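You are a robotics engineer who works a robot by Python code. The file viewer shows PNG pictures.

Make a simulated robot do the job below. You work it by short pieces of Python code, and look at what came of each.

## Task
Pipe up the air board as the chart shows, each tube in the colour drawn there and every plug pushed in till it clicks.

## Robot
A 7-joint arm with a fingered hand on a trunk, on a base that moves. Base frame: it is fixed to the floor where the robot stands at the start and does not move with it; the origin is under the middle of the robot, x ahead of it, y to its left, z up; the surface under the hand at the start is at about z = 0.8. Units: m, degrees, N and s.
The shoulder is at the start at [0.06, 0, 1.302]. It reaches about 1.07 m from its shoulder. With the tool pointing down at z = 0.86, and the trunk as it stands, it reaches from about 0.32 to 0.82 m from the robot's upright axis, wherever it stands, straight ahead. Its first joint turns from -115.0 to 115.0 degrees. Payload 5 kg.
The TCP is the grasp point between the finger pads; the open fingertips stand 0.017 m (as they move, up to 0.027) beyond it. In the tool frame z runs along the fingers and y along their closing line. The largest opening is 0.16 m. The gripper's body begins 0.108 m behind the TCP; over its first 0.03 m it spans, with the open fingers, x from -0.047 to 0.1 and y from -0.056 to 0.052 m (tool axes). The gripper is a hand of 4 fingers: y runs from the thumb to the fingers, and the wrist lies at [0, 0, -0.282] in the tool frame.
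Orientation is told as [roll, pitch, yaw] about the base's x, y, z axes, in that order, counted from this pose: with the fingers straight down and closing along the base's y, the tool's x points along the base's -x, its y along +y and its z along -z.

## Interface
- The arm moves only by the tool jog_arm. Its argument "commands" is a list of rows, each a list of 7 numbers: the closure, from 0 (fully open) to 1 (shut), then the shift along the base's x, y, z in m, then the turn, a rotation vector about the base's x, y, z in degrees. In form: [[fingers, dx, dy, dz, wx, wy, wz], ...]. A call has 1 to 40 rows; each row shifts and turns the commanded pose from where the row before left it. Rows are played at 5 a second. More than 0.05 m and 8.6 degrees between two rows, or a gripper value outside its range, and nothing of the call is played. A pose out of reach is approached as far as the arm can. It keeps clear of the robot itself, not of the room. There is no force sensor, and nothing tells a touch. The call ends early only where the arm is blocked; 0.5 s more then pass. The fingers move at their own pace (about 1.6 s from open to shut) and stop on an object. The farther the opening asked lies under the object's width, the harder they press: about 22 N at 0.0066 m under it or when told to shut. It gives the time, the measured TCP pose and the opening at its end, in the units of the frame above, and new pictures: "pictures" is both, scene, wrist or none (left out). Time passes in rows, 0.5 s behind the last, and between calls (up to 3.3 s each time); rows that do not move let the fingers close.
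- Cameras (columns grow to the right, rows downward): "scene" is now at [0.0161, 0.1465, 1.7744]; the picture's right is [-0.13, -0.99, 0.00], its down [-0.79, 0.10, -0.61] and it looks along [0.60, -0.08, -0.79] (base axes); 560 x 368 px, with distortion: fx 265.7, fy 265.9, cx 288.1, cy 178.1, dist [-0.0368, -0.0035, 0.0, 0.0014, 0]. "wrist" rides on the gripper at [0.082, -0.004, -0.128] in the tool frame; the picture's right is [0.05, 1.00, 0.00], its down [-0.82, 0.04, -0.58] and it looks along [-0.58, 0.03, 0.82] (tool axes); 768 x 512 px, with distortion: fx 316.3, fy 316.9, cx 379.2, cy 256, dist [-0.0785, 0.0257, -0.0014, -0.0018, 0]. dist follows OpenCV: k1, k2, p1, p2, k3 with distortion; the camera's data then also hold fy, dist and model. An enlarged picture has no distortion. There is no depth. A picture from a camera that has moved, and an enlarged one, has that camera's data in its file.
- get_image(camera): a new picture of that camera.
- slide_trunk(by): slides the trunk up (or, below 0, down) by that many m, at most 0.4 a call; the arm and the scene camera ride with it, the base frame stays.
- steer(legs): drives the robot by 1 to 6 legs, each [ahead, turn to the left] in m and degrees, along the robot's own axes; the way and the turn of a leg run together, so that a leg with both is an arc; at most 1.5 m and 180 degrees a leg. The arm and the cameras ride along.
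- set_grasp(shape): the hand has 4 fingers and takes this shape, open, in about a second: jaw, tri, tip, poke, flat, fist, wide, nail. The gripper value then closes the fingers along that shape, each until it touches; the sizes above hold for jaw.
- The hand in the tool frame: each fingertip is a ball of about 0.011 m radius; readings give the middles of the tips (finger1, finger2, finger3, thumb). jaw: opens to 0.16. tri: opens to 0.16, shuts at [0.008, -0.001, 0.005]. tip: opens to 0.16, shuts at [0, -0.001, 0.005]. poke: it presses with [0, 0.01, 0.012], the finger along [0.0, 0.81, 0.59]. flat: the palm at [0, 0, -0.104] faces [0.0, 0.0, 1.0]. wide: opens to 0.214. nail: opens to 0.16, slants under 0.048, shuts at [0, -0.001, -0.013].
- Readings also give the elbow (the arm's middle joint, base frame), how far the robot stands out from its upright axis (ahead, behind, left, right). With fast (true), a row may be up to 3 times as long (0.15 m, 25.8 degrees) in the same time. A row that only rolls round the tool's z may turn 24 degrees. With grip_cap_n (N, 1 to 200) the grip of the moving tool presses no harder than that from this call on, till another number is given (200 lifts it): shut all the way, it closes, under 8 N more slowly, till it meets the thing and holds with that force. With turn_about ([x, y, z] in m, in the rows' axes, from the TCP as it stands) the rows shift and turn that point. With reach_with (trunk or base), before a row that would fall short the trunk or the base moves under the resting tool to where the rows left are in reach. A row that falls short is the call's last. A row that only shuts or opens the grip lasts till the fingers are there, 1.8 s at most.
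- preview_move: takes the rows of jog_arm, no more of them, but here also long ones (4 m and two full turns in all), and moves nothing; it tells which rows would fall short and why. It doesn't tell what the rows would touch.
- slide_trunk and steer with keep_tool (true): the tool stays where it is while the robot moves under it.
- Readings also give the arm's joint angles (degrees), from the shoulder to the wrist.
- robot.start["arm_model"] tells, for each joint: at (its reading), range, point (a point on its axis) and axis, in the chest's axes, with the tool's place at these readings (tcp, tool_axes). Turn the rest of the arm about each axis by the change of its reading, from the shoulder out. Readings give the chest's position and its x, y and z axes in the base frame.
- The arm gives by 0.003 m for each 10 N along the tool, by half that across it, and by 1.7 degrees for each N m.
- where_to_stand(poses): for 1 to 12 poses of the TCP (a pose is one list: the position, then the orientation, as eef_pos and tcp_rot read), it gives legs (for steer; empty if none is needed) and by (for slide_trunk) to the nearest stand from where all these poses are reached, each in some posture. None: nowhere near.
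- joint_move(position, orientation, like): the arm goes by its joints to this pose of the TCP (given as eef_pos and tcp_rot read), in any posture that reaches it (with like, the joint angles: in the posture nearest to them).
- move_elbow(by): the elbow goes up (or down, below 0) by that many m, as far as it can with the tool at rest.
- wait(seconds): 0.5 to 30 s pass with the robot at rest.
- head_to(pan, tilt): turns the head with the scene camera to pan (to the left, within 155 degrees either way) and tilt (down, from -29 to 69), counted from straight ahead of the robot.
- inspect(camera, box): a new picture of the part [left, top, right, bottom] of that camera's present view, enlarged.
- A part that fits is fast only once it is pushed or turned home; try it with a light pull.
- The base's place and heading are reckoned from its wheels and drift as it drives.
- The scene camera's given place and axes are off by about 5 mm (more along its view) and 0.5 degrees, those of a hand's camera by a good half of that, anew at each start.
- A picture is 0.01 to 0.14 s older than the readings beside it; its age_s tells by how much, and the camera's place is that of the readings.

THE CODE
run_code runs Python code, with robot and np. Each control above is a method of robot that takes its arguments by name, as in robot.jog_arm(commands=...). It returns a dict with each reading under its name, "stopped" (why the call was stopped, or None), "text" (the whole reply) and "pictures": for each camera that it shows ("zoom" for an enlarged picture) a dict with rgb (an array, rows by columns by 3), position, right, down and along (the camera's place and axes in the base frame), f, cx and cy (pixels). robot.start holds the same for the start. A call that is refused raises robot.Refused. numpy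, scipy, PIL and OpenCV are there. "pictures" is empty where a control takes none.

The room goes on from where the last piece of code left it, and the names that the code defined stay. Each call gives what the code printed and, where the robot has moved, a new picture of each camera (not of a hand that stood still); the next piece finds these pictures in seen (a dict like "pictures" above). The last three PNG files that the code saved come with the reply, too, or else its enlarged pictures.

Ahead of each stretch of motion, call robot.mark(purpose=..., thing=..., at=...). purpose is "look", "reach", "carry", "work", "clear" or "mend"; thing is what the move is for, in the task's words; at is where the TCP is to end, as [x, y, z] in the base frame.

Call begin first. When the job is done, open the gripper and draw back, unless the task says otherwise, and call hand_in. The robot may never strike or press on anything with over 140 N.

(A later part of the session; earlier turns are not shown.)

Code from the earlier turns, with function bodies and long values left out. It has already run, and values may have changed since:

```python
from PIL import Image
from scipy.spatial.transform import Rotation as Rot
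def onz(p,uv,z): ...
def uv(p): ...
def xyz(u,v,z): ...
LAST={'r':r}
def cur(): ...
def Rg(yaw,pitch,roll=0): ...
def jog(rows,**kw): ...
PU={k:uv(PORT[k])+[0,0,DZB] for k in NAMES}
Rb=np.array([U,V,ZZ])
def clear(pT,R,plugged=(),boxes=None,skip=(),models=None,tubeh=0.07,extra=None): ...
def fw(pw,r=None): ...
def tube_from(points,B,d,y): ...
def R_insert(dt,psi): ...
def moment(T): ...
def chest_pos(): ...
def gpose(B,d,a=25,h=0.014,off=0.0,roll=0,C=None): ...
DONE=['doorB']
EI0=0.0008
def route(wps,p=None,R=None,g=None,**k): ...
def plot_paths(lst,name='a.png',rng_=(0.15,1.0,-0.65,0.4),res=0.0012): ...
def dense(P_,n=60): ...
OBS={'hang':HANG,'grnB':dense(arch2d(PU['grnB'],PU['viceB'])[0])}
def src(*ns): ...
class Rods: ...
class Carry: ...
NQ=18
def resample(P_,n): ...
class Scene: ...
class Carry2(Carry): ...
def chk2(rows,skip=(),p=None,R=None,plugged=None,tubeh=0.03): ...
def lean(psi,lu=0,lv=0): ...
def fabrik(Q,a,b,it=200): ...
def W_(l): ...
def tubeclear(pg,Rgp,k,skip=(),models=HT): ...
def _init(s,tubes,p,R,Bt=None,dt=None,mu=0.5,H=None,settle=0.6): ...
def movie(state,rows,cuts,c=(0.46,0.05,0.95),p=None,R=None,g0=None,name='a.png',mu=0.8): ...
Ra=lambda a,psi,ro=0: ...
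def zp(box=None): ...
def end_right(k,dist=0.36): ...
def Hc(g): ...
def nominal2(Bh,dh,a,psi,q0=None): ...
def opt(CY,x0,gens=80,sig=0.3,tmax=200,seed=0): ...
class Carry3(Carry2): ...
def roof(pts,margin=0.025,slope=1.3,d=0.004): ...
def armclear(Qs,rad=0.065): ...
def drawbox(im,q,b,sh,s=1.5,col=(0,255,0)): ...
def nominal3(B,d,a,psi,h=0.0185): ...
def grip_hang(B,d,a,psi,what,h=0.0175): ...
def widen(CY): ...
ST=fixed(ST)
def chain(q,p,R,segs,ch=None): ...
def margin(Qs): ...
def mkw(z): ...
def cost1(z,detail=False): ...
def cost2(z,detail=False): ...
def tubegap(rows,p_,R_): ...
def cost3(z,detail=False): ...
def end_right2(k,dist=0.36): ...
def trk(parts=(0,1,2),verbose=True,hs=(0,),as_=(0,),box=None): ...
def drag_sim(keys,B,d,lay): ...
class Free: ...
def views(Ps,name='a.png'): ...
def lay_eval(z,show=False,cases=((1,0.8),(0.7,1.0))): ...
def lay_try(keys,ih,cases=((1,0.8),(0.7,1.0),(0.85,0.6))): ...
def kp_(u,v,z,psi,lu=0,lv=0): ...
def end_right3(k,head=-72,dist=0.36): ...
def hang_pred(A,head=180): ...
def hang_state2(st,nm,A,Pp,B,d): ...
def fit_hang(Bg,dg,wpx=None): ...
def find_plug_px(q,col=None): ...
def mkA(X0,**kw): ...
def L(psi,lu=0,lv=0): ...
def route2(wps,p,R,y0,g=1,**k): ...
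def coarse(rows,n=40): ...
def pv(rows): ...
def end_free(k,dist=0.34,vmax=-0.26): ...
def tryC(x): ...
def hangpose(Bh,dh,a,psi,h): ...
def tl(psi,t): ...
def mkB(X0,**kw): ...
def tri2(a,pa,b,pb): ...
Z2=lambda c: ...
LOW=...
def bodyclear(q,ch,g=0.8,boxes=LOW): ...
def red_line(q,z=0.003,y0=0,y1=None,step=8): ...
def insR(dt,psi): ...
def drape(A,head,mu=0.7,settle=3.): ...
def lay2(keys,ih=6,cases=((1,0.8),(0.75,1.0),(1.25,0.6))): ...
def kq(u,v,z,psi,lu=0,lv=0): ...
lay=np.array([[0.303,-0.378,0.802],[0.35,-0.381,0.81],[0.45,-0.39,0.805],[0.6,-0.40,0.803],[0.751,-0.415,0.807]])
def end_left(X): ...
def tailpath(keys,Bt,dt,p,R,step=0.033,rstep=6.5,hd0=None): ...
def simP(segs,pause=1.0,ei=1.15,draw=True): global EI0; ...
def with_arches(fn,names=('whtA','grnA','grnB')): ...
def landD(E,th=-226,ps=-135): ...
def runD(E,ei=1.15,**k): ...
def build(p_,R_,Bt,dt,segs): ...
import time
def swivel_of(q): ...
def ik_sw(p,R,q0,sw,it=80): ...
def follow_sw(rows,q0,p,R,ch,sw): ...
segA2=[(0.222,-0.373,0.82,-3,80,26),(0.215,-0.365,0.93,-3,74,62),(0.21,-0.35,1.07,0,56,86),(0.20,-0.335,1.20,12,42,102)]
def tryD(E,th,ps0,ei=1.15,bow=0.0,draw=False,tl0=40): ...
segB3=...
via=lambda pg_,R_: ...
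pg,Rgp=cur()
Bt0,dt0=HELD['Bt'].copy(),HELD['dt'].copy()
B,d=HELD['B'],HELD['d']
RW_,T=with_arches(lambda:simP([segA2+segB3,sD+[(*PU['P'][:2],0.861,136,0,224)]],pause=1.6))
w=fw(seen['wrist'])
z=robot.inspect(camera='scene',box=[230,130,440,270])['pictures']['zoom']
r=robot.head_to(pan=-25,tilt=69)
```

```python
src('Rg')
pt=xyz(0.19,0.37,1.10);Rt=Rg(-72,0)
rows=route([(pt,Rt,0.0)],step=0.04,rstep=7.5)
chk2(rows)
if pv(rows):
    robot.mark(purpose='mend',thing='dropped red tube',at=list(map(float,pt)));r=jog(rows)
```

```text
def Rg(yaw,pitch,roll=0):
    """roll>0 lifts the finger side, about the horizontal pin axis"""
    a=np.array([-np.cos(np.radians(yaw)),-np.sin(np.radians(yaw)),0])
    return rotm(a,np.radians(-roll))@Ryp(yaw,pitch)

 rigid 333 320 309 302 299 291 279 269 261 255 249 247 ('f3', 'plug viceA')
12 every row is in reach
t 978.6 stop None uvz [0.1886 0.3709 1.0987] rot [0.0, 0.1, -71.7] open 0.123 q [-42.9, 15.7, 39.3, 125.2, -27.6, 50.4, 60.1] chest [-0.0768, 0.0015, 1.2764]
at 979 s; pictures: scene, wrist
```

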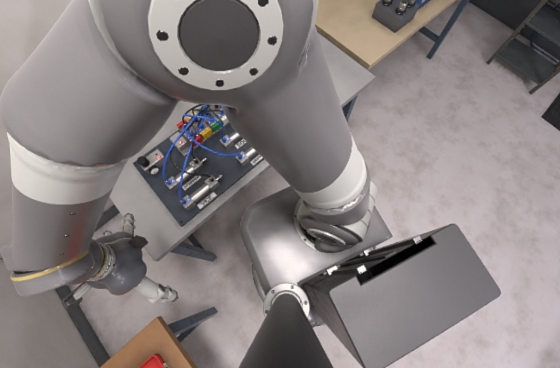

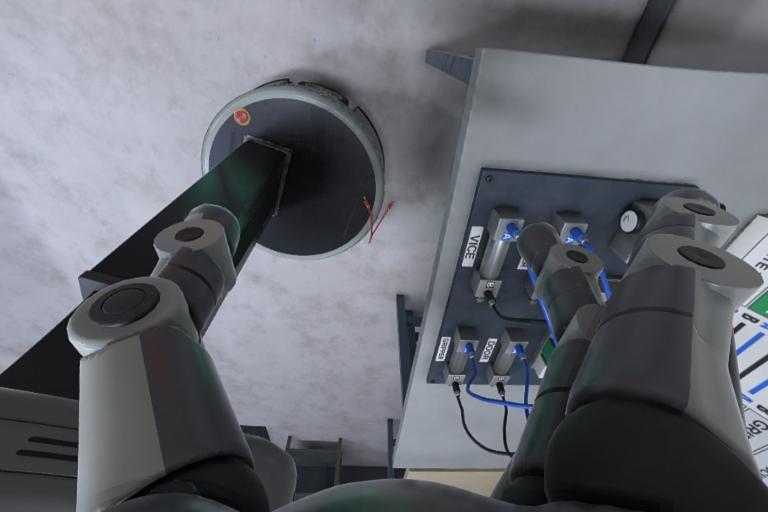

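```python
z=robot.inspect(camera='wrist',box=[312,175,440,260])['pictures']['zoom'];Image.fromarray(z['rgb']).save('a.png');ZA=fw(z)
print(uv(ZA['position']) if isinstance(ZA,dict) else ZA)
print(LOW)
```

```text
[0.1856 0.4508 1.2235]
{'table': (0.305, 1.03, -0.71, 0.447, 0.765, 0.8), 'leg': [0.348, 0.388, 0.39, 0.431, 0, 0.77], 'rail': [0.388, 0.95, 0.395, 0.428, 0.17, 0.27], 'apron': [0.35, 0.98, 0.39, 0.431, 0.7, 0.77], 'side': [-0.9, 0.165, 0.54, 1.2, 0.74, 0.8], 'sleg': [0.098, 0.14, 0.582, 0.624, 0, 0.77], 'srail': [0.1, 0.138, 0.62, 1.15, 0.17, 0.27], 'board': [0.335, 0.667, -0.191, 0.309, 0.8, 1.07]}
at 979 s; pictures: a.png
```

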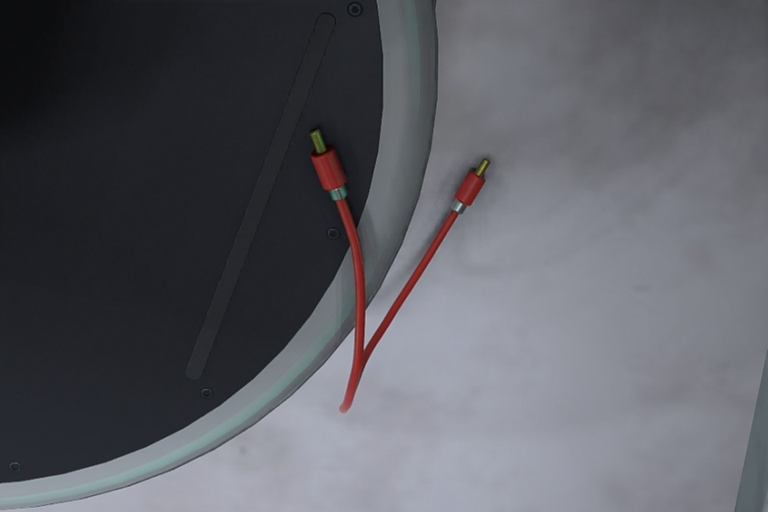

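```python
for nm,px,zz in [('up tip',(315,130),0.256),('up tail',(341,200),0.256),('rim',(357,245),0.253),('rim2',(361,310),0.25),('lo tip',(488,160),0.004),('lo tail',(455,213),0.006),('lo mid',(400,303),0.004),('lo mid',(365,360),0.004),('loop',(344,412),0.1),('loop',(344,412),0.16),('loop',(344,412),0.2)]:
    print(nm,uv(onz(ZA,px,zz)).round(3))
for px in [(437,30),(420,190),(368,305),(250,428),(100,495)]: X=uv(onz(ZA,px,0.24));print(X.round(3),np.hypot(X[0]+0.072,X[1]-0.024).round(3))
print(uv(np.array([-0.0756,0.0037,0])))
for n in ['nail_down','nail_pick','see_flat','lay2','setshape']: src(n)
```

```text
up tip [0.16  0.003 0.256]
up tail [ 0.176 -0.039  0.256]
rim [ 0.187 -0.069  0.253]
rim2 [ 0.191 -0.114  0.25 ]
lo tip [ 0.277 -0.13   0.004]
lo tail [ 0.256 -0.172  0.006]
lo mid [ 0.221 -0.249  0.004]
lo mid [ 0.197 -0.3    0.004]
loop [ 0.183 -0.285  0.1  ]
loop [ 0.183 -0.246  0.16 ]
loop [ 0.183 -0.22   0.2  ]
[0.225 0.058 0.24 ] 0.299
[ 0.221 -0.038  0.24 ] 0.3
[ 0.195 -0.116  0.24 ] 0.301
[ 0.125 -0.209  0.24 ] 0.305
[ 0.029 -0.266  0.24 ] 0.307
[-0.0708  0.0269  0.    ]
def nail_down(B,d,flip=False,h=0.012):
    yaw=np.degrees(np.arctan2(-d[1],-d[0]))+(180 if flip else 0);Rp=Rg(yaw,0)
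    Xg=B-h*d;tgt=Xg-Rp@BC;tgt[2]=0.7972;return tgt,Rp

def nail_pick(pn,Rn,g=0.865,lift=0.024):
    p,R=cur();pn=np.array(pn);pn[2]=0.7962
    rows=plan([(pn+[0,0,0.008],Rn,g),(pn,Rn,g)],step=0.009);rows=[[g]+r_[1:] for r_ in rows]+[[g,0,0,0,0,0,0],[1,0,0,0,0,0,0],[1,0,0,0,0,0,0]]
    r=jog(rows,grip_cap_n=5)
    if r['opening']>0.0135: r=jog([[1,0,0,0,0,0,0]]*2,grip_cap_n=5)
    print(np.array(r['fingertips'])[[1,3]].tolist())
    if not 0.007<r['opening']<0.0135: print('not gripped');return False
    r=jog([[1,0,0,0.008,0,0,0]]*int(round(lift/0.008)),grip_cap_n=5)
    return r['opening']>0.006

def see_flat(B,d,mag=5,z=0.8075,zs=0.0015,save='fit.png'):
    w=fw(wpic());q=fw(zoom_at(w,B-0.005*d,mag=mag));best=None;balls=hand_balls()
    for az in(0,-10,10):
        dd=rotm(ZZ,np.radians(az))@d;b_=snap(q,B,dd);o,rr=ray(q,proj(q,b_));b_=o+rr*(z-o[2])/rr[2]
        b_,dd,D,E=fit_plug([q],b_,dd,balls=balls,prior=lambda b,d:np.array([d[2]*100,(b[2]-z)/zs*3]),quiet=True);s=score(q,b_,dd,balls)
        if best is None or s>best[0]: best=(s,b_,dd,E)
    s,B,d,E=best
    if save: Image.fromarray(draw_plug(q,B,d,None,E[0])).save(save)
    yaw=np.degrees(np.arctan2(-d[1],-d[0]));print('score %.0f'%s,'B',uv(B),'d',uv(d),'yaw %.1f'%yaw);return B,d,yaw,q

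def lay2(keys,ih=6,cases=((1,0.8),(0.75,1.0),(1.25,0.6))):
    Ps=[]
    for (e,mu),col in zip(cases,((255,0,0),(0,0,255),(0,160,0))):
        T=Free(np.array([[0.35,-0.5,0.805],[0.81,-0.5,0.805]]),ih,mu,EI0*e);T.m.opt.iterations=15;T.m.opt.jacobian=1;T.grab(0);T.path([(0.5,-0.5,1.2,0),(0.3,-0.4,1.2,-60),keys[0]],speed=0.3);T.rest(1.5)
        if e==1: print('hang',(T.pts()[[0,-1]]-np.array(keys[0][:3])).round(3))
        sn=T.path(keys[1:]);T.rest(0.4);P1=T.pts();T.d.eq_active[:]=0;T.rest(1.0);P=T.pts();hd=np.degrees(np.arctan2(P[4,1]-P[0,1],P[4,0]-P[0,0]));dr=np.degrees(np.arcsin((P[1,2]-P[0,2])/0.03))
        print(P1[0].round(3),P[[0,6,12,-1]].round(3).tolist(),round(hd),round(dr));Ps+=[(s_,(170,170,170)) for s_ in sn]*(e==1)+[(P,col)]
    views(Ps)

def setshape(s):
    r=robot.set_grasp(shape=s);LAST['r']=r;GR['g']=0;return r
at 979 s; pictures: none, as the robot has not moved
```

```python
ch=chest_pos()
def startL(v0=0.35,hd=6,droop=35.5,roll=14.5,a=27):
    h=np.radians(hd);dr=np.radians(droop);d_=Rb.T@np.array([-np.cos(h)*np.cos(dr),-np.sin(h)*np.cos(dr),-np.sin(dr)]);B_=xyz(0.242,v0,0.765)
    pg_,R_=gpose(B_,d_,a,h=0.017,roll=roll);return B_,d_,pg_,R_,R_.T@(B_-pg_),R_.T@d_
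B_,d_,pg_,R_,Bt_,dt_=startL()
Pp=PU['P'][:2]
pos=[(0.222,0.348,0.82,6,80,32),(0.21,0.345,0.93,8,76,72),(0.20,0.335,1.04,12,66,100),(0.22,0.30,1.10,28,62,118),(0.29,0.25,1.12,58,60,148),(0.40,0.22,1.12,92,58,182),(0.50,0.225,1.09,120,52,210),(0.545,0.19,1.02,134,40,228),(0.574,0.146,0.945,138,24,232),(0.589,0.124,0.902,138,8,227),(*Pp,0.884,137,0,224)]
rows=tailpath(pos,Bt_,dt_,pg_,R_);print(len(rows))
for sw in (0,-30,-60,-80):
    q,ok=ik_sw(pg_-ch,R_,(-30,60,20,90,10,70,-40),sw);print('sw',sw,q.round(0))
    Q=follow_sw(rows,q,pg_,R_,ch,sw);print(Q[1::4].round(0).astype(int).tolist())
```

```text
43
sw 0 [ -57.   67.   -0.   96.   19.   49. -110.]
[[-54, 71, 0, 89, 13, 64, -115, 1], [-49, 74, 0, 83, 9, 90, -139, 1], [-46, 67, 0, 91, 12, 96, -170, 1], [-45, 56, 0, 100, 10, 103, -197, 1], [-48, 47, 0, 95, -13, 122, -216, 1], [-52, 52, 0, 80, -48, 146, -244, 1], [-56, 57, 0, 68, -80, 159, -275, 1], [-59, 59, 0, 63, -87, 144, -283, 1], [-59, 58, 0, 69, -77, 112, -280, 1], [-48, 59, 0, 74, -61, 85, -290, 1], [-35, 72, 0, 53, -43, 93, -319, 1]]
sw -30 [-34.  72.  28.  96. -27.  45. -75.]
[[-33, 76, 28, 89, -22, 59, -88, 1], [-29, 79, 27, 83, -16, 81, -117, 1], [-24, 73, 29, 91, -9, 83, -145, 1], [-19, 62, 33, 100, -7, 88, -170, 1], [-20, 54, 38, 95, -26, 111, -190, 1], [-29, 58, 36, 80, -63, 144, -223, 1], [-37, 62, 34, 68, -112, 175, -272, 0], [-42, 64, 34, 63, -140, 180, -302, 0], [-40, 63, 34, 69, -112, 133, -282, 1], [-29, 65, 33, 74, -95, 103, -285, 1], [-22, 76, 31, 53, -75, 102, -311, 1]]
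sw -60 [-16.  87.  51.  96. -70.  60. -53.]
[[-17, 89, 51, 89, -61, 69, -68, 1], [-14, 91, 51, 83, -48, 84, -97, 1], [-8, 87, 53, 91, -39, 83, -123, 1], [-2, 79, 58, 100, -33, 85, -146, 1], [-5, 72, 65, 95, -46, 111, -168, 1], [-16, 73, 65, 80, -87, 154, -211, 1], [-26, 74, 64, 68, -130, 177, -259, 0], [-31, 74, 62, 64, -145, 169, -280, 0], [-28, 76, 63, 69, -186, 190, -329, 0], [-16, 78, 61, 74, -221, 232, -383, 1], [-12, 85, 59, 53, -211, 242, -412, 1]]
sw -80 [ -8. 100.  64.  96. -93.  76. -51.]
[[-9, 101, 65, 89, -84, 83, -63, 1], [-7, 103, 65, 83, -69, 93, -89, 1], [0, 99, 67, 91, -60, 90, -112, 1], [4, 93, 72, 100, -53, 91, -133, 1], [-1, 86, 80, 95, -63, 117, -157, 1], [-12, 85, 81, 80, -109, 169, -212, 0], [-23, 84, 81, 66, -152, 190, -263, 0], [-31, 84, 81, 59, -184, 188, -301, 0], [-25, 86, 80, 69, -196, 184, -323, 0], [-11, 89, 78, 74, -166, 151, -313, 1], [-9, 94, 77, 53, -136, 132, -318, 1]]
at 979 s; pictures: none, as the robot has not moved
```

```python
for k,pl in (('P',list(DONE)),('reg',list(DONE)+['P'])):
    for ps in range(210,330,10):
        RI=R_insert(dt_,ps);pI=xyz(*PU[k][:2],0.861)-RI@Bt_
        try: c=clear(uv(pI),RI,pl,skip=(),models=[Hc(0.93),Hc(0.86)])
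        except Exception as e: c=str(e)
        print(k,ps,c)
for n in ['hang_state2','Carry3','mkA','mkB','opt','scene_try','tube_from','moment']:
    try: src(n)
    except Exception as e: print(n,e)
```

```text
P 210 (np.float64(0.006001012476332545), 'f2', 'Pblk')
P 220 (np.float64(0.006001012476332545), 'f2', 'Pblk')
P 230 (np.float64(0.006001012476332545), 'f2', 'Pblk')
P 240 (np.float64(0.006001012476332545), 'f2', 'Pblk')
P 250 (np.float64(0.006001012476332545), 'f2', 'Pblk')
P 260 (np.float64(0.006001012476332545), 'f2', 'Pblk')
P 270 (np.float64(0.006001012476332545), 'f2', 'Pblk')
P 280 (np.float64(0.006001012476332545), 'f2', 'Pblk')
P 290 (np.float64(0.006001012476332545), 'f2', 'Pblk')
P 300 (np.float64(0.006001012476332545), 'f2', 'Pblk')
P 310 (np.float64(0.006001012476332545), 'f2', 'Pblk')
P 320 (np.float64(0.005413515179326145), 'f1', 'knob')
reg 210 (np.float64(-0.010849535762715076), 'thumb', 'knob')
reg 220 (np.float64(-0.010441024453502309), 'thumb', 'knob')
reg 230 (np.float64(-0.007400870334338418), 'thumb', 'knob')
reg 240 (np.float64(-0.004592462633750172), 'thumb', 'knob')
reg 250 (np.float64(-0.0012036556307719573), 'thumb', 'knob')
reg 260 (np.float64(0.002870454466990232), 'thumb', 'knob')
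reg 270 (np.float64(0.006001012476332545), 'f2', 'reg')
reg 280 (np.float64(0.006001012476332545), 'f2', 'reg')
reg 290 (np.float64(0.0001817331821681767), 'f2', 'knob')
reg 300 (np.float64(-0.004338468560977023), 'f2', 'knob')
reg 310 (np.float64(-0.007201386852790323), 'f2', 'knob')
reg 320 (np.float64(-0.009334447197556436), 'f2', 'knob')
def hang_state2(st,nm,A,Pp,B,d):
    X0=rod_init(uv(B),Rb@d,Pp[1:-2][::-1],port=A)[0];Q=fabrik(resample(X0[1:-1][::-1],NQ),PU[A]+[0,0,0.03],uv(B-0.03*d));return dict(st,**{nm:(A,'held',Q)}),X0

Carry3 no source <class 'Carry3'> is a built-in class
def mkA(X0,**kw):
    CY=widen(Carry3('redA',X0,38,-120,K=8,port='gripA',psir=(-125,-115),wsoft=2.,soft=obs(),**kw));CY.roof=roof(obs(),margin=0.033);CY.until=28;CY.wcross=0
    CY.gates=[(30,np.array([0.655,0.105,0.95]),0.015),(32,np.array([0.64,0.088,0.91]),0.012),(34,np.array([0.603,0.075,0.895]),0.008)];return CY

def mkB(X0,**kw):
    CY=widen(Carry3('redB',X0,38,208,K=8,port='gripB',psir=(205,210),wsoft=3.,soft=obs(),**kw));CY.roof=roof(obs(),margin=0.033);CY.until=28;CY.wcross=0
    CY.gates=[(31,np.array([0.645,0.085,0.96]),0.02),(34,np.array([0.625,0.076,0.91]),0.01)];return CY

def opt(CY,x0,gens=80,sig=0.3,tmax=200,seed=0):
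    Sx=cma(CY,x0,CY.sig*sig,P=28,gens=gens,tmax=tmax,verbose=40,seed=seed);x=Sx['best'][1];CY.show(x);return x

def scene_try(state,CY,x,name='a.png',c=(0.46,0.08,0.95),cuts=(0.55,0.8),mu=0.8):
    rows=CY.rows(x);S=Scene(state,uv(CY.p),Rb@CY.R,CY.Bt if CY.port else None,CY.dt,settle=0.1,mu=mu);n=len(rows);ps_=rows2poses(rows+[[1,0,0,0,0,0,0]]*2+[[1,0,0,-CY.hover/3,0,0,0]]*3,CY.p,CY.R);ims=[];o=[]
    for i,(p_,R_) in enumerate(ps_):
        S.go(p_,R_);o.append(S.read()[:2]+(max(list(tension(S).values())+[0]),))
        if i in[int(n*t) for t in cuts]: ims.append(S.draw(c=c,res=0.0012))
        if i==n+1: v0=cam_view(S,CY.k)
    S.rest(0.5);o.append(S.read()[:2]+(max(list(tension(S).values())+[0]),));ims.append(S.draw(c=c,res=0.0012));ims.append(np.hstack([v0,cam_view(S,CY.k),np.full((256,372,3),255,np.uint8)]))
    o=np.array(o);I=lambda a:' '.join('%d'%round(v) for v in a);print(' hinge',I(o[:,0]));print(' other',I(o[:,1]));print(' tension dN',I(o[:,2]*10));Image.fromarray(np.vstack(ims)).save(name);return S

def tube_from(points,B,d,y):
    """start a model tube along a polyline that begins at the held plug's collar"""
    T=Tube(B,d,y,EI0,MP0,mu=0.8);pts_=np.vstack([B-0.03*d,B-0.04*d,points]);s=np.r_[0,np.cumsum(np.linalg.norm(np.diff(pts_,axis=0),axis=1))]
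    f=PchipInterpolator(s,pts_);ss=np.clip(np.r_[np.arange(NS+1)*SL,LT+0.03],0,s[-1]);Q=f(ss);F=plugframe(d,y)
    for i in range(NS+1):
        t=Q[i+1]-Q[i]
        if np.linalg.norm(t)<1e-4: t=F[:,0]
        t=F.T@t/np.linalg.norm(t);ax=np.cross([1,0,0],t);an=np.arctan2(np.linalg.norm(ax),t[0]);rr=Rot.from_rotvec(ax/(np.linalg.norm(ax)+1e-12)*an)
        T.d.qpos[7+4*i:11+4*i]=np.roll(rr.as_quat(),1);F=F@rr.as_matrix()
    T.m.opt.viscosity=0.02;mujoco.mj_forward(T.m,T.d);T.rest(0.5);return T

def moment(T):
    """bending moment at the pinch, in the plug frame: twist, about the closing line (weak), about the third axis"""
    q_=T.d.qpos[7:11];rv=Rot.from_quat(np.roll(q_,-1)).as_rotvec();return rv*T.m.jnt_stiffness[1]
at 979 s; pictures: none, as the robot has not moved
```

```python
import inspect as _in
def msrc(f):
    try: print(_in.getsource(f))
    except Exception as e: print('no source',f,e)
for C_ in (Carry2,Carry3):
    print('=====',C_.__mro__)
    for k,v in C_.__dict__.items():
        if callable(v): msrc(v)
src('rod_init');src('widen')
```

```text
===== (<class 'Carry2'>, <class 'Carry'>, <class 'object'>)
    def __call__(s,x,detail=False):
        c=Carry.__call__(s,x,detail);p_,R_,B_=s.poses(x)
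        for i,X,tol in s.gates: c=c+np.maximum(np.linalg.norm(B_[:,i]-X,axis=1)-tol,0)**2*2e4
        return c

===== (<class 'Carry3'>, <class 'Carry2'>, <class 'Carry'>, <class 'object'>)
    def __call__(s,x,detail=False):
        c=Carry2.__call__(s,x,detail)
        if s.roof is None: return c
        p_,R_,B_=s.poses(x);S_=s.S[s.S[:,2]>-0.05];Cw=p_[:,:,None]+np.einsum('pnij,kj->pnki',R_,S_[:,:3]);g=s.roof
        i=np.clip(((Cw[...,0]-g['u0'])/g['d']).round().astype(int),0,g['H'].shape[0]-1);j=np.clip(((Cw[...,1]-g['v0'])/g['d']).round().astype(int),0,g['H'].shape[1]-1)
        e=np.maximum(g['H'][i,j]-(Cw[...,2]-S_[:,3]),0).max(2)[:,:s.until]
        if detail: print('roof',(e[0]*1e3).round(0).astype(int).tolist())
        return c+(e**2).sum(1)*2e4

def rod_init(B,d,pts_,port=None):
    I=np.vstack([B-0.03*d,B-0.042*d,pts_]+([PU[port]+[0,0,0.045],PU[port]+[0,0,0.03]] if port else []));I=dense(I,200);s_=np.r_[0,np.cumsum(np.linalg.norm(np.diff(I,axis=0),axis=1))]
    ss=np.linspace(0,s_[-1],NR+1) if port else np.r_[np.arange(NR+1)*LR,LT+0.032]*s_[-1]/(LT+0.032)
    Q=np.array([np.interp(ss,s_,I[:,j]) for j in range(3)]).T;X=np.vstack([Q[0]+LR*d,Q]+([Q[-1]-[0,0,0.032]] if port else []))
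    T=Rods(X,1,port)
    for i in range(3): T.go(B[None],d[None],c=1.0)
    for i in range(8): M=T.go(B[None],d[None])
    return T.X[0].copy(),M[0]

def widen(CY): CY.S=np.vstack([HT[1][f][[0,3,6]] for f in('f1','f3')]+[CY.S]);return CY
at 979 s; pictures: none, as the robot has not moved
```

```python
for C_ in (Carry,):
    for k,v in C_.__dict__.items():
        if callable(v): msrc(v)
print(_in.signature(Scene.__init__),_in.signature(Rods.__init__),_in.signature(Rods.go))
print({k:(v[0],v[1],np.shape(v[2])) for k,v in ST.items()})
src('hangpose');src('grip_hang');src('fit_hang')
```

```text
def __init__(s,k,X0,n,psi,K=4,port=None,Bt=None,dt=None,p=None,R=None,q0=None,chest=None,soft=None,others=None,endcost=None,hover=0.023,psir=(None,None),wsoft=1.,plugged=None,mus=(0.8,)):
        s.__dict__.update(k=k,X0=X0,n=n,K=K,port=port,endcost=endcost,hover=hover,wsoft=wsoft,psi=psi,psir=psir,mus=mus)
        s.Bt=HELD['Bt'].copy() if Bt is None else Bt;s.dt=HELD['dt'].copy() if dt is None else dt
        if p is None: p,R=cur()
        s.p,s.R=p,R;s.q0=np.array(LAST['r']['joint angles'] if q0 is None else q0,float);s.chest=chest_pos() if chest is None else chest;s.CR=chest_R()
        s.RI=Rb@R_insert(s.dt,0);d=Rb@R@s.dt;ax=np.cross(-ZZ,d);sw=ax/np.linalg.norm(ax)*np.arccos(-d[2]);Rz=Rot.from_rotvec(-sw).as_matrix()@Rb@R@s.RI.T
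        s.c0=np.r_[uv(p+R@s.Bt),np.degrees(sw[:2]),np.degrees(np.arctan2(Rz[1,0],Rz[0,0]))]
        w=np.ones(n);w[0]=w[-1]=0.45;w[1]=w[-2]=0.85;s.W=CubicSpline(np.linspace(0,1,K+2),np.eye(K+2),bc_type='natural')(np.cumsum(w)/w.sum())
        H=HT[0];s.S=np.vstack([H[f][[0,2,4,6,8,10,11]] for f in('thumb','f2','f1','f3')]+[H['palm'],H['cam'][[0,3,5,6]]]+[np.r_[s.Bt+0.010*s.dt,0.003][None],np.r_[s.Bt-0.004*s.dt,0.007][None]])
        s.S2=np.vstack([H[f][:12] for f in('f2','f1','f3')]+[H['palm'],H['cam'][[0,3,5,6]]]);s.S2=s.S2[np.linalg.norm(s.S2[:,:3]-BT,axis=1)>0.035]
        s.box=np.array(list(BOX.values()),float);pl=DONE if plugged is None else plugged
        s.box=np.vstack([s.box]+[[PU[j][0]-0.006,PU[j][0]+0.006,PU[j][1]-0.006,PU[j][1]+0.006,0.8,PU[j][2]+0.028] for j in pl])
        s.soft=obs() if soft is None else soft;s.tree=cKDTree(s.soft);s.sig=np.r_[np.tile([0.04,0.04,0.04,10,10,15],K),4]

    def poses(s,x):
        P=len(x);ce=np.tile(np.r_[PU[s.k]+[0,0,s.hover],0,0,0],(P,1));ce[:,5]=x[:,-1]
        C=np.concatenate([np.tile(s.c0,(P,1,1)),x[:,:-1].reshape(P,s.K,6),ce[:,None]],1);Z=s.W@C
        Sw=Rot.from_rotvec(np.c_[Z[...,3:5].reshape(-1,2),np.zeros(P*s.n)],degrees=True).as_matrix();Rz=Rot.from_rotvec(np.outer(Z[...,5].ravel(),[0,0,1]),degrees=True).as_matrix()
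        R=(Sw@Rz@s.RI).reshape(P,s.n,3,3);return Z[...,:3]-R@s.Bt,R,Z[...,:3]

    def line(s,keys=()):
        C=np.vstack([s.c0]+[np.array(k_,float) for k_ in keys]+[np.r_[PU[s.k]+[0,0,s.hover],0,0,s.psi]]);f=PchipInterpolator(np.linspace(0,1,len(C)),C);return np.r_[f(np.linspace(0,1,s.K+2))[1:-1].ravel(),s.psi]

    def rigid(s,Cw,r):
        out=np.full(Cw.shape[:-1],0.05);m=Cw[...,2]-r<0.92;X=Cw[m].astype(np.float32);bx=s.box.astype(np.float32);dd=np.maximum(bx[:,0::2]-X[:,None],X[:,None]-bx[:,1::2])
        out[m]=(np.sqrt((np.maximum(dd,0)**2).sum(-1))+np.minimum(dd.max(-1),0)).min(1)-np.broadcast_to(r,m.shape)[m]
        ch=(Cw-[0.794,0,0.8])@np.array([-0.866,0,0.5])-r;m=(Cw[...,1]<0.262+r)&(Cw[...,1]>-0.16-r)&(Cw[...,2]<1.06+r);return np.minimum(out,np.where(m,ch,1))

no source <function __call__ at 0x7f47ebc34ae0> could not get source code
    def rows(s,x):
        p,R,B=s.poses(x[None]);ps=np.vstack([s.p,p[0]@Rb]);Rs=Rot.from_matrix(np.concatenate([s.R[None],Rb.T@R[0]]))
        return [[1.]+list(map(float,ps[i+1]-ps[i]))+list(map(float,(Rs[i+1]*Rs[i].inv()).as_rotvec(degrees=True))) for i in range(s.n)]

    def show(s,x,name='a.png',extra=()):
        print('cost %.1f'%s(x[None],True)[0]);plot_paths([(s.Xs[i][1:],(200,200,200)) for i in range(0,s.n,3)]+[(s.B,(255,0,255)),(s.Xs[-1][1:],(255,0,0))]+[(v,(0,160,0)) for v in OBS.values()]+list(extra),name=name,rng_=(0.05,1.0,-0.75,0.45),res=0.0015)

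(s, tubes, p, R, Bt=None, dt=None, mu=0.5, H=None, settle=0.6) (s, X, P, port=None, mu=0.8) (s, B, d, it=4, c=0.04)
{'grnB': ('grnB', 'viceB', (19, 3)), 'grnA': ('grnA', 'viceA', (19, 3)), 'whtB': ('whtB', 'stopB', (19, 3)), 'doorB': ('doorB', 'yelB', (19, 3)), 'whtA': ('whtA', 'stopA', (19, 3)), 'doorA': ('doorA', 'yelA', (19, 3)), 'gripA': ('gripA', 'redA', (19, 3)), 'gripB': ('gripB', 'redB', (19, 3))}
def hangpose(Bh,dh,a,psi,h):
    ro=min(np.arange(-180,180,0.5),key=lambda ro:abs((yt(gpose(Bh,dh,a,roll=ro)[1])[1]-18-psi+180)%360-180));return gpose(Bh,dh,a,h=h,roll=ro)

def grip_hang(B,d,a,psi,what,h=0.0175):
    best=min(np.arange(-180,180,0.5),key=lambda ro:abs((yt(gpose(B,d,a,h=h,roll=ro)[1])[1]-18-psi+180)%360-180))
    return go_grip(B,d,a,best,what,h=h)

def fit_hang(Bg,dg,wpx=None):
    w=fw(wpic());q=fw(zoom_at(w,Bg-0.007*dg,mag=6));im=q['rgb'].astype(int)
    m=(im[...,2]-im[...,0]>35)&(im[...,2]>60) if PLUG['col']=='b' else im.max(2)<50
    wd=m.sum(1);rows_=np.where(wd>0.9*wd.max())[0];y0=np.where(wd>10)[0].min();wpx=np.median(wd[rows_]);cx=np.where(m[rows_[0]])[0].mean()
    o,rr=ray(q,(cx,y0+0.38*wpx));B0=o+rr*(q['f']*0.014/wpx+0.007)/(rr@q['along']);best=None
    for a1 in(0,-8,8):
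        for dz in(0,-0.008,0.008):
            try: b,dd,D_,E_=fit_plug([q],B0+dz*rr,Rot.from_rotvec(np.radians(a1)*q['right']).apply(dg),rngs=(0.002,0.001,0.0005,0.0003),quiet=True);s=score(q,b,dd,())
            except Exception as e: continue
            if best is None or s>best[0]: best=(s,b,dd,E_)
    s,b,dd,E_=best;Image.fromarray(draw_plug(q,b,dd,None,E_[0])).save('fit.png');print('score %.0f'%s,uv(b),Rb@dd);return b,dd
at 979 s; pictures: none, as the robot has not moved
```

```python
def drapeF(head,mu=0.7,names=('grnA','grnB','whtA','whtB','gripA'),settle=3.):
    P=PU['P'];hd=np.array([np.cos(np.radians(head)),np.sin(np.radians(head)),0])
    pts=np.array([P+[0,0,0.03],P+0.012*hd+[0,0,0.09],P+0.07*hd+[0,0,0.155],P+0.16*hd+[0,0,0.17],P+0.25*hd+[0,0,0.13],P+0.31*hd+[0,0,0.04]])
    st={k:ST[k] for k in names};st['r']=('P',None,fabrik(resample(dense(pts,100),NQ),pts[0],pts[-1]))
    S=Scene(st,np.array([0.,-0.6,1.3]),Rb@lean(0),settle=settle,mu=mu);b,dd=S.plug('r');print(head,mu,b.round(3),'head %.0f droop %.0f'%(np.degrees(np.arctan2(dd[1],dd[0]))%360,np.degrees(np.arcsin(-dd[2]))),S.pts('r')[::3].round(2).tolist());return S
t0=time.time();ims=[]
for hd_,mu in ((180,0.8),(165,0.8),(150,0.8)):
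    S=drapeF(hd_,mu);ims.append(S.draw(c=(0.44,0.15,0.92),res=0.0012,Hh=330))
Image.fromarray(np.vstack(ims)).save('a.png');print(time.time()-t0)
```

```text
180 0.8 [0.275 0.12  0.745] head 180 droop 65 [[0.59, 0.12, 0.89], [0.56, 0.12, 0.96], [0.49, 0.12, 0.99], [0.42, 0.12, 0.96], [0.37, 0.12, 0.9], [0.32, 0.12, 0.84], [0.29, 0.12, 0.77]]
165 0.8 [0.285 0.202 0.758] head 159 droop 67 [[0.59, 0.12, 0.89], [0.56, 0.13, 0.96], [0.49, 0.14, 0.99], [0.42, 0.16, 0.97], [0.37, 0.17, 0.92], [0.33, 0.19, 0.85], [0.3, 0.2, 0.79]]
150 0.8 [0.273 0.292 0.757] head 160 droop 55 [[0.59, 0.12, 0.89], [0.56, 0.14, 0.95], [0.5, 0.18, 0.97], [0.44, 0.22, 0.94], [0.39, 0.25, 0.89], [0.33, 0.27, 0.84], [0.29, 0.29, 0.78]]
29.311878204345703
at 979 s; pictures: a.png
```

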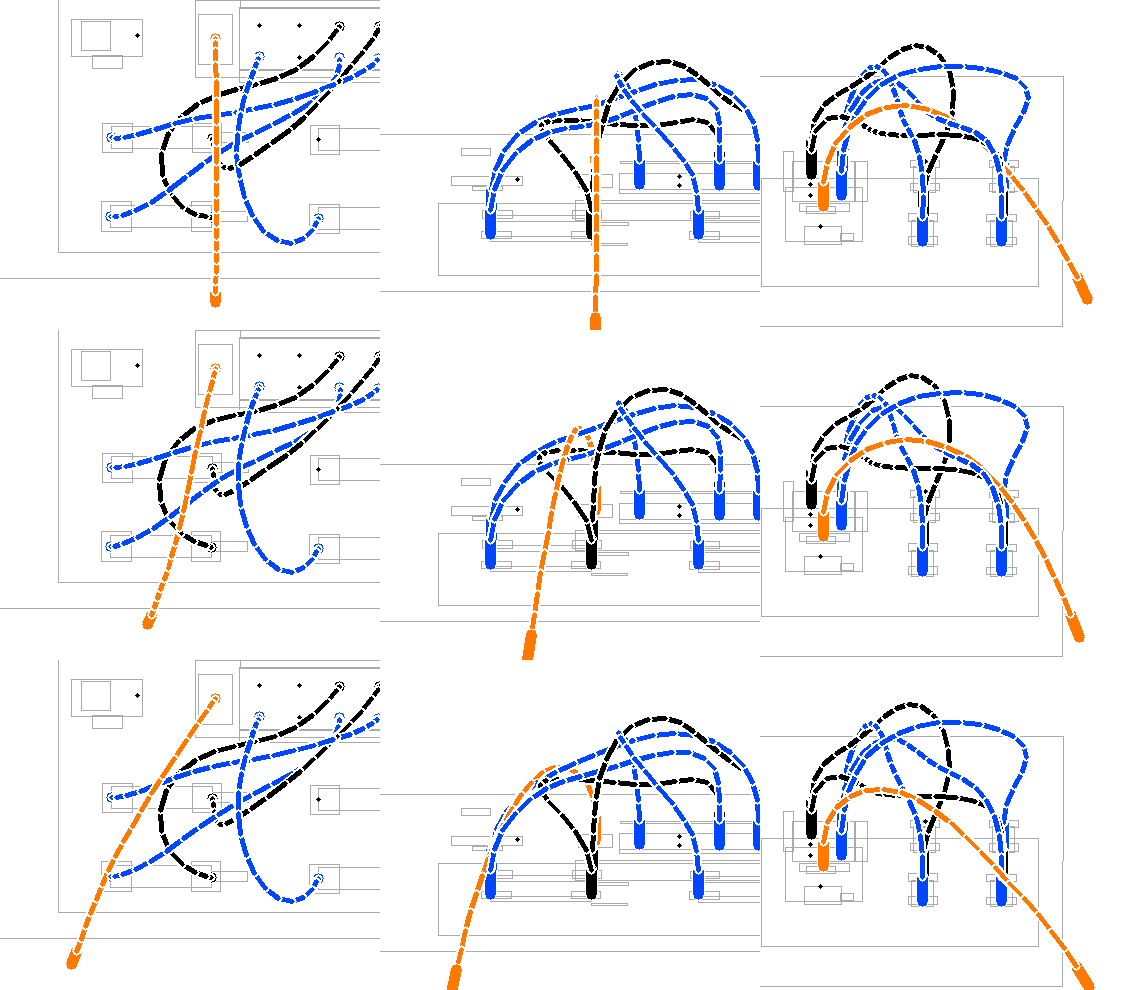

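```python
def simQ(lay_,B_,d_,pg_,R0_,Bt_,dt_,segs,ei=1.15,mu=0.8,visc=0.0,damp=1.0,pause=1.0,draw=None,dtrow=0.2,quiet=False,step=0.033,rstep=6.5):
    global EI0
    e0=EI0;EI0=e0*ei;T=tube_from(lay_,uv(B_),Rb@d_,Rb@R0_[:,1]);EI0=e0;T.m.opt.viscosity=visc;T.m.geom_friction[:,0]=mu;T.m.dof_damping[6:]*=damp;p_,R_=pg_,R0_;sn=[];RW_=[];path=[];out=[]
    for keys in segs:
        rows=tailpath(keys,Bt_,dt_,p_,R_,step=step,rstep=rstep) if not isinstance(keys,dict) else keys['rows'];Ms=[];E=[];RW_.append(rows)
        for row in rows+[[1,0,0,0,0,0,0]]*int(pause/0.2):
            p_=p_+np.array(row[1:4]);R_=Rot.from_rotvec(row[4:7],degrees=True).as_matrix()@R_;T.go(Rb@(p_+R_@Bt_),Rb@R_@dt_,Rb@R_[:,1],dtrow);Ms.append(moment(T));sn.append(T.pts());E.append(T.end()[0]);path.append(uv(p_+R_@Bt_))
        Ms=np.array(Ms)*1e3;out.append((Ms,np.array(E)))
        if not quiet: print(len(rows),'hinge',' '.join('%d'%round(v) for v in Ms[:,1]));print('   other',' '.join('%d'%round(v) for v in Ms[:,2]));print('   end',np.array(E)[::4].round(2).tolist())
    if draw: plot_paths([(s_,(200,200,200)) for s_ in sn[::3]]+[(np.array(path),(255,0,255)),(sn[-1],(255,0,0))]+[(v,(0,160,0)) for v in OBS.values()],name=draw,rng_=(-0.1,0.9,-0.6,0.8),res=0.0016)
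    return RW_,T,out
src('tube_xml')
_=simQ(lay,B,d,pg,Rgp,Bt0,dt0,[{'rows':RW_[0][:17]},segA2[3:]+segB3[:3]],mu=1.0,damp=0.3,step=0.03,rstep=6)
```

```text
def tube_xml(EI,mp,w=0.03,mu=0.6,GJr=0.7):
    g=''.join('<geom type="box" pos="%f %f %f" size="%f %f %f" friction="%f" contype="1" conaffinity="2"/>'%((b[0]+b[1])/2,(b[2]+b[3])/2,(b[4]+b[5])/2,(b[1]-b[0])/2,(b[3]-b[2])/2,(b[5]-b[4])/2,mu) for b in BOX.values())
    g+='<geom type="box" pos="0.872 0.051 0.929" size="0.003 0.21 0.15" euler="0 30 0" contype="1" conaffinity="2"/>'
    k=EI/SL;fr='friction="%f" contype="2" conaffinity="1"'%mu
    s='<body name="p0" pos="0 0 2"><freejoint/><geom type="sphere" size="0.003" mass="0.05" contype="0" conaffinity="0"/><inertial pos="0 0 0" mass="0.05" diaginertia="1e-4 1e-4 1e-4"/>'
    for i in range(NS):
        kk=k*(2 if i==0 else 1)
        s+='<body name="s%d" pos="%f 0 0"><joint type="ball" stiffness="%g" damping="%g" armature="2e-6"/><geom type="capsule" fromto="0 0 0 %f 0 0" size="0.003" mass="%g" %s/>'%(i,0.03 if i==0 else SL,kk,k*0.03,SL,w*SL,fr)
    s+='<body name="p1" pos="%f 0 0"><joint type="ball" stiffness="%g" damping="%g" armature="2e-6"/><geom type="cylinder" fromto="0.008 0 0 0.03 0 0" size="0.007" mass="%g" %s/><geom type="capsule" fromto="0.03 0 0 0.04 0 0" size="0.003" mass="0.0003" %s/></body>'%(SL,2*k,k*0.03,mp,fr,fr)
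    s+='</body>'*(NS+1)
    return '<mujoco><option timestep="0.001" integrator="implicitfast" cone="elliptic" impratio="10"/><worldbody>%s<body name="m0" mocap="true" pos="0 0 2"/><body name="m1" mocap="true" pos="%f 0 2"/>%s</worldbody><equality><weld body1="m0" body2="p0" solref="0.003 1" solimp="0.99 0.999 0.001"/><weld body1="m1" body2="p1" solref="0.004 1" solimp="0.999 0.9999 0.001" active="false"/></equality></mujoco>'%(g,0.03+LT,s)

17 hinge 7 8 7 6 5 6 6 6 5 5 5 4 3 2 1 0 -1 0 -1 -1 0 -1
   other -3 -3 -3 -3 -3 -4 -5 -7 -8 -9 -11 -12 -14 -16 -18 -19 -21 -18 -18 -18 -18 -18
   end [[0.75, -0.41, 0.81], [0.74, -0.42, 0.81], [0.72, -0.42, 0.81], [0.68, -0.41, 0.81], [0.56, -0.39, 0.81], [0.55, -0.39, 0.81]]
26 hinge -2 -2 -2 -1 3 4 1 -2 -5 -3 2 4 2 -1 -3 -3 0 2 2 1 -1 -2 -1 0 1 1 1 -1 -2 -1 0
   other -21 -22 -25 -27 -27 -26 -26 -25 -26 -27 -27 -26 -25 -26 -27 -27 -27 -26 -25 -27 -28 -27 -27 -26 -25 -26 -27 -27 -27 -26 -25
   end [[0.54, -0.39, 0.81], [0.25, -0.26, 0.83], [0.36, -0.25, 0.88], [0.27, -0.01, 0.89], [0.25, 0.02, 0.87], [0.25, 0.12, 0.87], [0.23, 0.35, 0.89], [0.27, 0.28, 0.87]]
at 979 s; pictures: none, as the robot has not moved
```

```python
def grip_table(Bu,du,psis,aa=(23,27),h=0.017):
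    Bw=Rb.T@np.array(Bu);dw=Rb.T@np.array(du)
    for a in aa:
        o=[]
        for ps in psis:
            pg_,R_=hangpose(Bw,dw,a,ps,h);c=clear(uv(pg_),R_,list(DONE)+['P'],models=[Hc(0.93),Hc(0.84)]);o.append('%d:%d%s'%(ps,round(c[0]*1e3),c[1][:2]))
        print(' a',a,' '.join(o))
def dv(hd,dr): return np.array([np.cos(np.radians(hd))*np.cos(np.radians(dr)),np.sin(np.radians(hd))*np.cos(np.radians(dr)),-np.sin(np.radians(dr))])
for Bu,hd_,dr in (((0.273,0.292,0.757),160,55),((0.285,0.202,0.758),159,67),((0.275,0.12,0.745),180,65),((0.28,0.34,0.775),150,45),((0.53,0.50,0.725),98,58)):
    print(Bu,hd_,dr);grip_table(Bu,dv(hd_,dr),np.arange(-40,71,10)+(0 if hd_>120 else -90))
```

```text
(0.273, 0.292, 0.757) 160 55
 a 23 -40:-27f3 -30:-26f1 -20:-27f3 -10:-23f3 0:-10f3 10:-8th 20:-14th 30:-21th 40:-29th 50:-30th 60:-31th 70:-30th
 a 27 -40:-27f3 -30:-28f3 -20:-25f3 -10:-21f3 0:-8f3 10:-5th 20:-13th 30:-19th 40:-28th 50:-29th 60:-30th 70:-28th
(0.285, 0.202, 0.758) 159 67
 a 23 -40:-28f1 -30:-27f1 -20:-26f3 -10:-18f3 0:-9f3 10:-5th 20:-12th 30:-19th 40:-21th 50:-27th 60:-28th 70:-28th
 a 27 -40:-27f1 -30:-27f1 -20:-24f3 -10:-16f3 0:-7f3 10:-3th 20:-11th 30:-18th 40:-22th 50:-26th 60:-28th 70:-27th
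(0.275, 0.12, 0.745) 180 65
 a 23 -40:-28f3 -30:-24f3 -20:-27f3 -10:-27f3 0:-17f3 10:-3f3 20:-8th 30:-17th 40:-22th 50:-26th 60:-29th 70:-30th
 a 27 -40:-28f3 -30:-23f3 -20:-27f3 -10:-26f3 0:-15f3 10:-1f3 20:-5th 30:-15th 40:-22th 50:-27th 60:-30th 70:-29th
(0.28, 0.34, 0.775) 150 45
 a 23 -40:-27f3 -30:-25f3 -20:-8f3 -10:-1f2 0:-3th 10:-11th 20:-18th 30:-23th 40:-29th 50:-30th 60:-30th 70:-30th
 a 27 -40:-26f3 -30:-23f3 -20:-6f3 -10:0f2 0:-1th 10:-11th 20:-19th 30:-25th 40:-29th 50:-30th 60:-36pa 70:-32pa
(0.53, 0.5, 0.725) 98 58
 a 23 -130:-23f3 -120:-25f3 -110:-29f3 -100:-20f3 -90:-9f3 -80:2f3 -70:-2th -60:-13th -50:-19th -40:-23th -30:-29th -20:-29th
 a 27 -130:-22f3 -120:-26f3 -110:-27f3 -100:-18f3 -90:-4f3 -80:8f3 -70:1th -60:-10th -50:-18th -40:-24th -30:-30th -20:-28th
at 979 s; pictures: none, as the robot has not moved
```

```python
B1,d1,pg1,R1,Bt1,dt1=startL(v0=0.378,hd=0)
lay1=np.array(lay,float).copy();print(np.round(lay1[[0,1,2,-1]],3).tolist());lay1[:,1]=0.378
def pivot(C=(0.375,0.38),r=0.11,zp=1.20,tl=92,ud=0.17):
    C=np.array(C);f=lambda h,rr:tuple(C-rr*np.array([np.cos(np.radians(h)),np.sin(np.radians(h))]))
    k=[(0.222,0.378,0.82,0,82,26),(0.205,0.378,0.93,0,92,62),(0.185,0.38,1.07,0,tl,86),(ud,0.385,zp-0.01,-3,tl,87)]
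    k2=[(*f(h,rr),zp,h,tl,h+90) for h,rr in((-35,0.15),(-80,r),(-130,r),(-180,r),(-222,r+0.01))]
    P0=np.array(f(-222,r+0.01));g=lambda t:tuple(P0+(Pp-P0)*t)
    k3=[(*g(0.2),1.135,-226,74,-134),(*g(0.55),1.04,-224,52,-128),(*g(0.87),0.945,-220,26,-127),(*g(0.98),0.902,-222,8,-132),(*Pp,0.884,-223,0,-135),(*Pp,0.861,-223,0,-135)]
    return k,k2,k3
k1,k2,k3=pivot()
t0=time.time()
_=with_arches(lambda:simQ(lay1,B1,d1,pg1,R1,Bt1,dt1,[k1,k2,k3],mu=0.8,damp=0.5,draw='a.png',pause=0.8));print(time.time()-t0)
```

```text
[[0.303, -0.378, 0.802], [0.35, -0.381, 0.81], [0.45, -0.39, 0.805], [0.751, -0.415, 0.807]]
20 hinge 5 6 7 5 5 5 5 4 4 4 3 3 2 2 1 1 1 0 0 0 0 0 0 0
   other -1 -2 -2 -2 -2 -3 -3 -4 -5 -6 -6 -8 -9 -9 -10 -11 -12 -13 -14 -15 -14 -14 -13 -14
   end [[0.75, 0.38, 0.81], [0.74, 0.38, 0.81], [0.72, 0.37, 0.81], [0.68, 0.37, 0.81], [0.58, 0.37, 0.81], [0.49, 0.38, 0.81]]
35 hinge 0 0 -1 -2 -2 -2 -2 -2 -1 -1 -1 -1 -1 -1 0 0 0 0 0 0 0 0 0 0 0 0 0 0 0 0 0 0 0 0 0 0 0 0 0
   other -12 -12 -12 -11 -11 -11 -11 -11 -11 -11 -11 -12 -12 -12 -12 -12 -12 -13 -13 -13 -13 -13 -14 -14 -14 -14 -14 -14 -14 -14 -14 -14 -13 -13 -13 -13 -13 -13 -13
   end [[0.49, 0.38, 0.81], [0.49, 0.37, 0.81], [0.49, 0.37, 0.81], [0.49, 0.37, 0.81], [0.49, 0.37, 0.81], [0.49, 0.37, 0.81], [0.49, 0.37, 0.81], [0.49, 0.37, 0.81], [0.49, 0.37, 0.81], [0.49, 0.37, 0.81]]
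17 hinge 0 0 0 1 1 1 1 2 4 6 6 5 6 7 6 6 5 5 5 5 5
   other -13 -13 -13 -12 -12 -12 -11 -11 -11 -12 -12 -11 -11 -12 -10 -12 -10 -10 -9 -9 -9
   end [[0.49, 0.37, 0.81], [0.49, 0.37, 0.81], [0.49, 0.37, 0.81], [0.49, 0.37, 0.81], [0.49, 0.37, 0.81], [0.49, 0.37, 0.81]]
13.944191455841064
at 979 s; pictures: a.png
```

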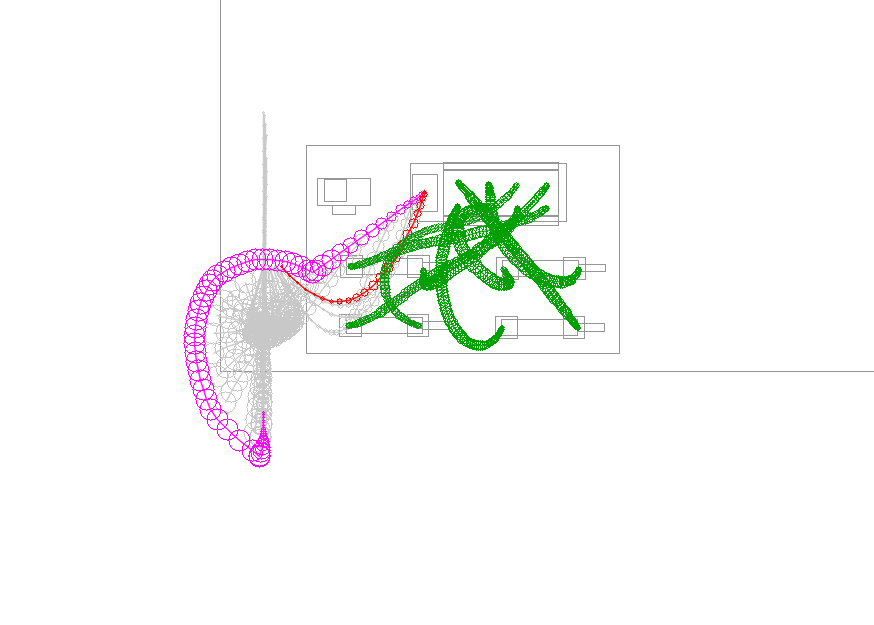

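```python
def pivot2(C=(0.41,0.375),r=0.09,zp=1.19,tl=90,ud=0.235,pe=-118,v0=0.378):
    C=np.array(C);f=lambda h,rr:tuple(C-rr*np.array([np.cos(np.radians(h)),np.sin(np.radians(h))]))
    k=[(0.226,v0,0.82,0,84,28),(0.222,v0,0.93,0,92,64),(0.225,v0+0.005,1.06,-3,tl,86),(ud+0.02,v0+0.03,zp-0.03,-22,tl,68)]
    k2=[(*f(h,rr),zp,h,tl,h+90) for h,rr in((-60,r+0.015),(-110,r),(-160,r))]
    P0=np.array(f(-200,r+0.01));g=lambda t:tuple(P0+(Pp-P0)*t)
    k3=[(*g(0.0),zp-0.02,pe-88,80,pe+2),(*g(0.3),1.11,pe-90,66,pe),(*g(0.62),1.025,pe-90,46,pe),(*g(0.88),0.945,pe-90,24,pe),(*g(0.98),0.902,pe-90,8,pe),(*Pp,0.884,pe-90,0,pe),(*Pp,0.861,pe-90,0,pe)]
    return k,k2,k3
k1,k2,k3=pivot2()
for ei,mu in ((1.15,0.8),(0.8,1.1),(1.4,0.5)):
    RWp,T,o=with_arches(lambda:simQ(lay1,B1,d1,pg1,R1,Bt1,dt1,[k1+k2,k3],ei=ei,mu=mu,damp=0.5,draw='a.png' if ei==1.15 else 'b.png' if ei==0.8 else 'c.png',pause=0.8));print(T.end()[0].round(3),T.end()[1].round(2))
```

```text
42 hinge 4 4 5 5 4 4 4 4 4 4 3 3 3 2 1 0 1 1 2 2 2 2 2 1 1 1 2 2 2 3 3 3 3 4 4 4 4 4 3 3 2 2 2 2 2 2
   other -1 -1 -2 -2 -2 -2 -3 -4 -5 -5 -6 -7 -8 -9 -10 -11 -12 -13 -13 -14 -14 -14 -14 -14 -14 -14 -14 -14 -15 -15 -15 -16 -16 -17 -17 -18 -18 -19 -19 -19 -20 -20 -20 -20 -20 -20
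   end [[0.75, 0.38, 0.81], [0.75, 0.38, 0.81], [0.73, 0.37, 0.81], [0.71, 0.37, 0.81], [0.65, 0.37, 0.81], [0.6, 0.37, 0.81], [0.6, 0.37, 0.81], [0.6, 0.37, 0.81], [0.6, 0.37, 0.81], [0.6, 0.37, 0.81], [0.6, 0.37, 0.81], [0.6, 0.37, 0.81]]
23 hinge 2 2 1 1 0 0 -1 -1 -2 -1 -1 -1 0 0 0 1 1 1 1 1 1 1 1 1 1 1 1
   other -20 -20 -20 -20 -20 -20 -20 -19 -18 -17 -16 -15 -15 -15 -15 -15 -15 -15 -14 -14 -14 -12 -10 -11 -11 -11 -11
   end [[0.6, 0.37, 0.81], [0.59, 0.37, 0.81], [0.59, 0.37, 0.81], [0.59, 0.36, 0.81], [0.59, 0.36, 0.81], [0.59, 0.36, 0.81], [0.59, 0.36, 0.81]]
[0.594 0.357 0.807] [ 0.92  0.29 -0.26]
42 hinge 3 3 4 4 4 4 4 3 3 3 3 2 2 2 1 0 1 1 1 2 2 2 1 1 1 1 1 1 1 2 2 2 2 2 2 2 2 2 2 2 2 1 1 1 1 1
   other -1 -1 -1 -2 -2 -2 -3 -3 -4 -4 -5 -6 -7 -8 -9 -10 -10 -11 -12 -12 -13 -12 -12 -12 -12 -12 -12 -12 -12 -12 -13 -13 -13 -13 -14 -14 -14 -14 -15 -15 -15 -15 -15 -15 -15 -15
   end [[0.75, 0.38, 0.81], [0.75, 0.38, 0.81], [0.73, 0.37, 0.81], [0.71, 0.37, 0.81], [0.65, 0.37, 0.81], [0.6, 0.37, 0.81], [0.6, 0.37, 0.81], [0.6, 0.37, 0.81], [0.6, 0.37, 0.81], [0.6, 0.37, 0.81], [0.6, 0.37, 0.81], [0.6, 0.37, 0.81]]
23 hinge 1 1 1 1 0 0 -1 -1 -1 -1 -1 0 0 0 0 1 1 1 1 0 0 -1 -1 -1 -1 -1 -1
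   other -15 -16 -16 -16 -16 -16 -16 -15 -15 -14 -13 -13 -13 -13 -12 -12 -12 -12 -12 -13 -13 -11 -11 -11 -11 -11 -11
   end [[0.6, 0.37, 0.81], [0.6, 0.37, 0.81], [0.6, 0.37, 0.81], [0.6, 0.36, 0.81], [0.6, 0.36, 0.81], [0.6, 0.36, 0.81], [0.6, 0.36, 0.81]]
[0.605 0.357 0.807] [ 0.96  0.27 -0.12]
42 hinge 6 5 7 6 5 5 5 5 5 4 4 3 3 2 1 1 1 1 2 2 2 2 2 2 2 2 2 3 3 3 4 4 4 5 5 4 4 3 3 3 2 2 2 2 2 2
   other -2 -2 -2 -2 -2 -3 -3 -4 -5 -6 -7 -8 -9 -10 -11 -12 -13 -14 -15 -16 -15 -15 -15 -15 -15 -15 -16 -16 -16 -17 -17 -18 -18 -19 -19 -20 -20 -20 -20 -20 -20 -20 -20 -20 -20 -20
   end [[0.75, 0.38, 0.81], [0.75, 0.38, 0.81], [0.73, 0.37, 0.81], [0.71, 0.37, 0.81], [0.65, 0.37, 0.81], [0.6, 0.37, 0.81], [0.6, 0.37, 0.81], [0.6, 0.37, 0.81], [0.6, 0.37, 0.81], [0.59, 0.36, 0.81], [0.58, 0.36, 0.81], [0.58, 0.36, 0.81]]
23 hinge 2 2 1 1 0 0 0 -1 -1 -1 -1 -1 0 0 1 1 2 2 2 2 2 2 2 2 2 2 2
   other -20 -21 -21 -20 -21 -21 -20 -20 -19 -18 -17 -16 -15 -15 -15 -15 -14 -14 -14 -14 -14 -13 -13 -12 -12 -12 -12
   end [[0.57, 0.36, 0.81], [0.56, 0.36, 0.81], [0.56, 0.36, 0.81], [0.56, 0.36, 0.81], [0.56, 0.36, 0.81], [0.56, 0.35, 0.81], [0.56, 0.35, 0.81]]
[0.56  0.352 0.806] [ 0.86  0.35 -0.36]
at 979 s; pictures: a.png, b.png, c.png
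```

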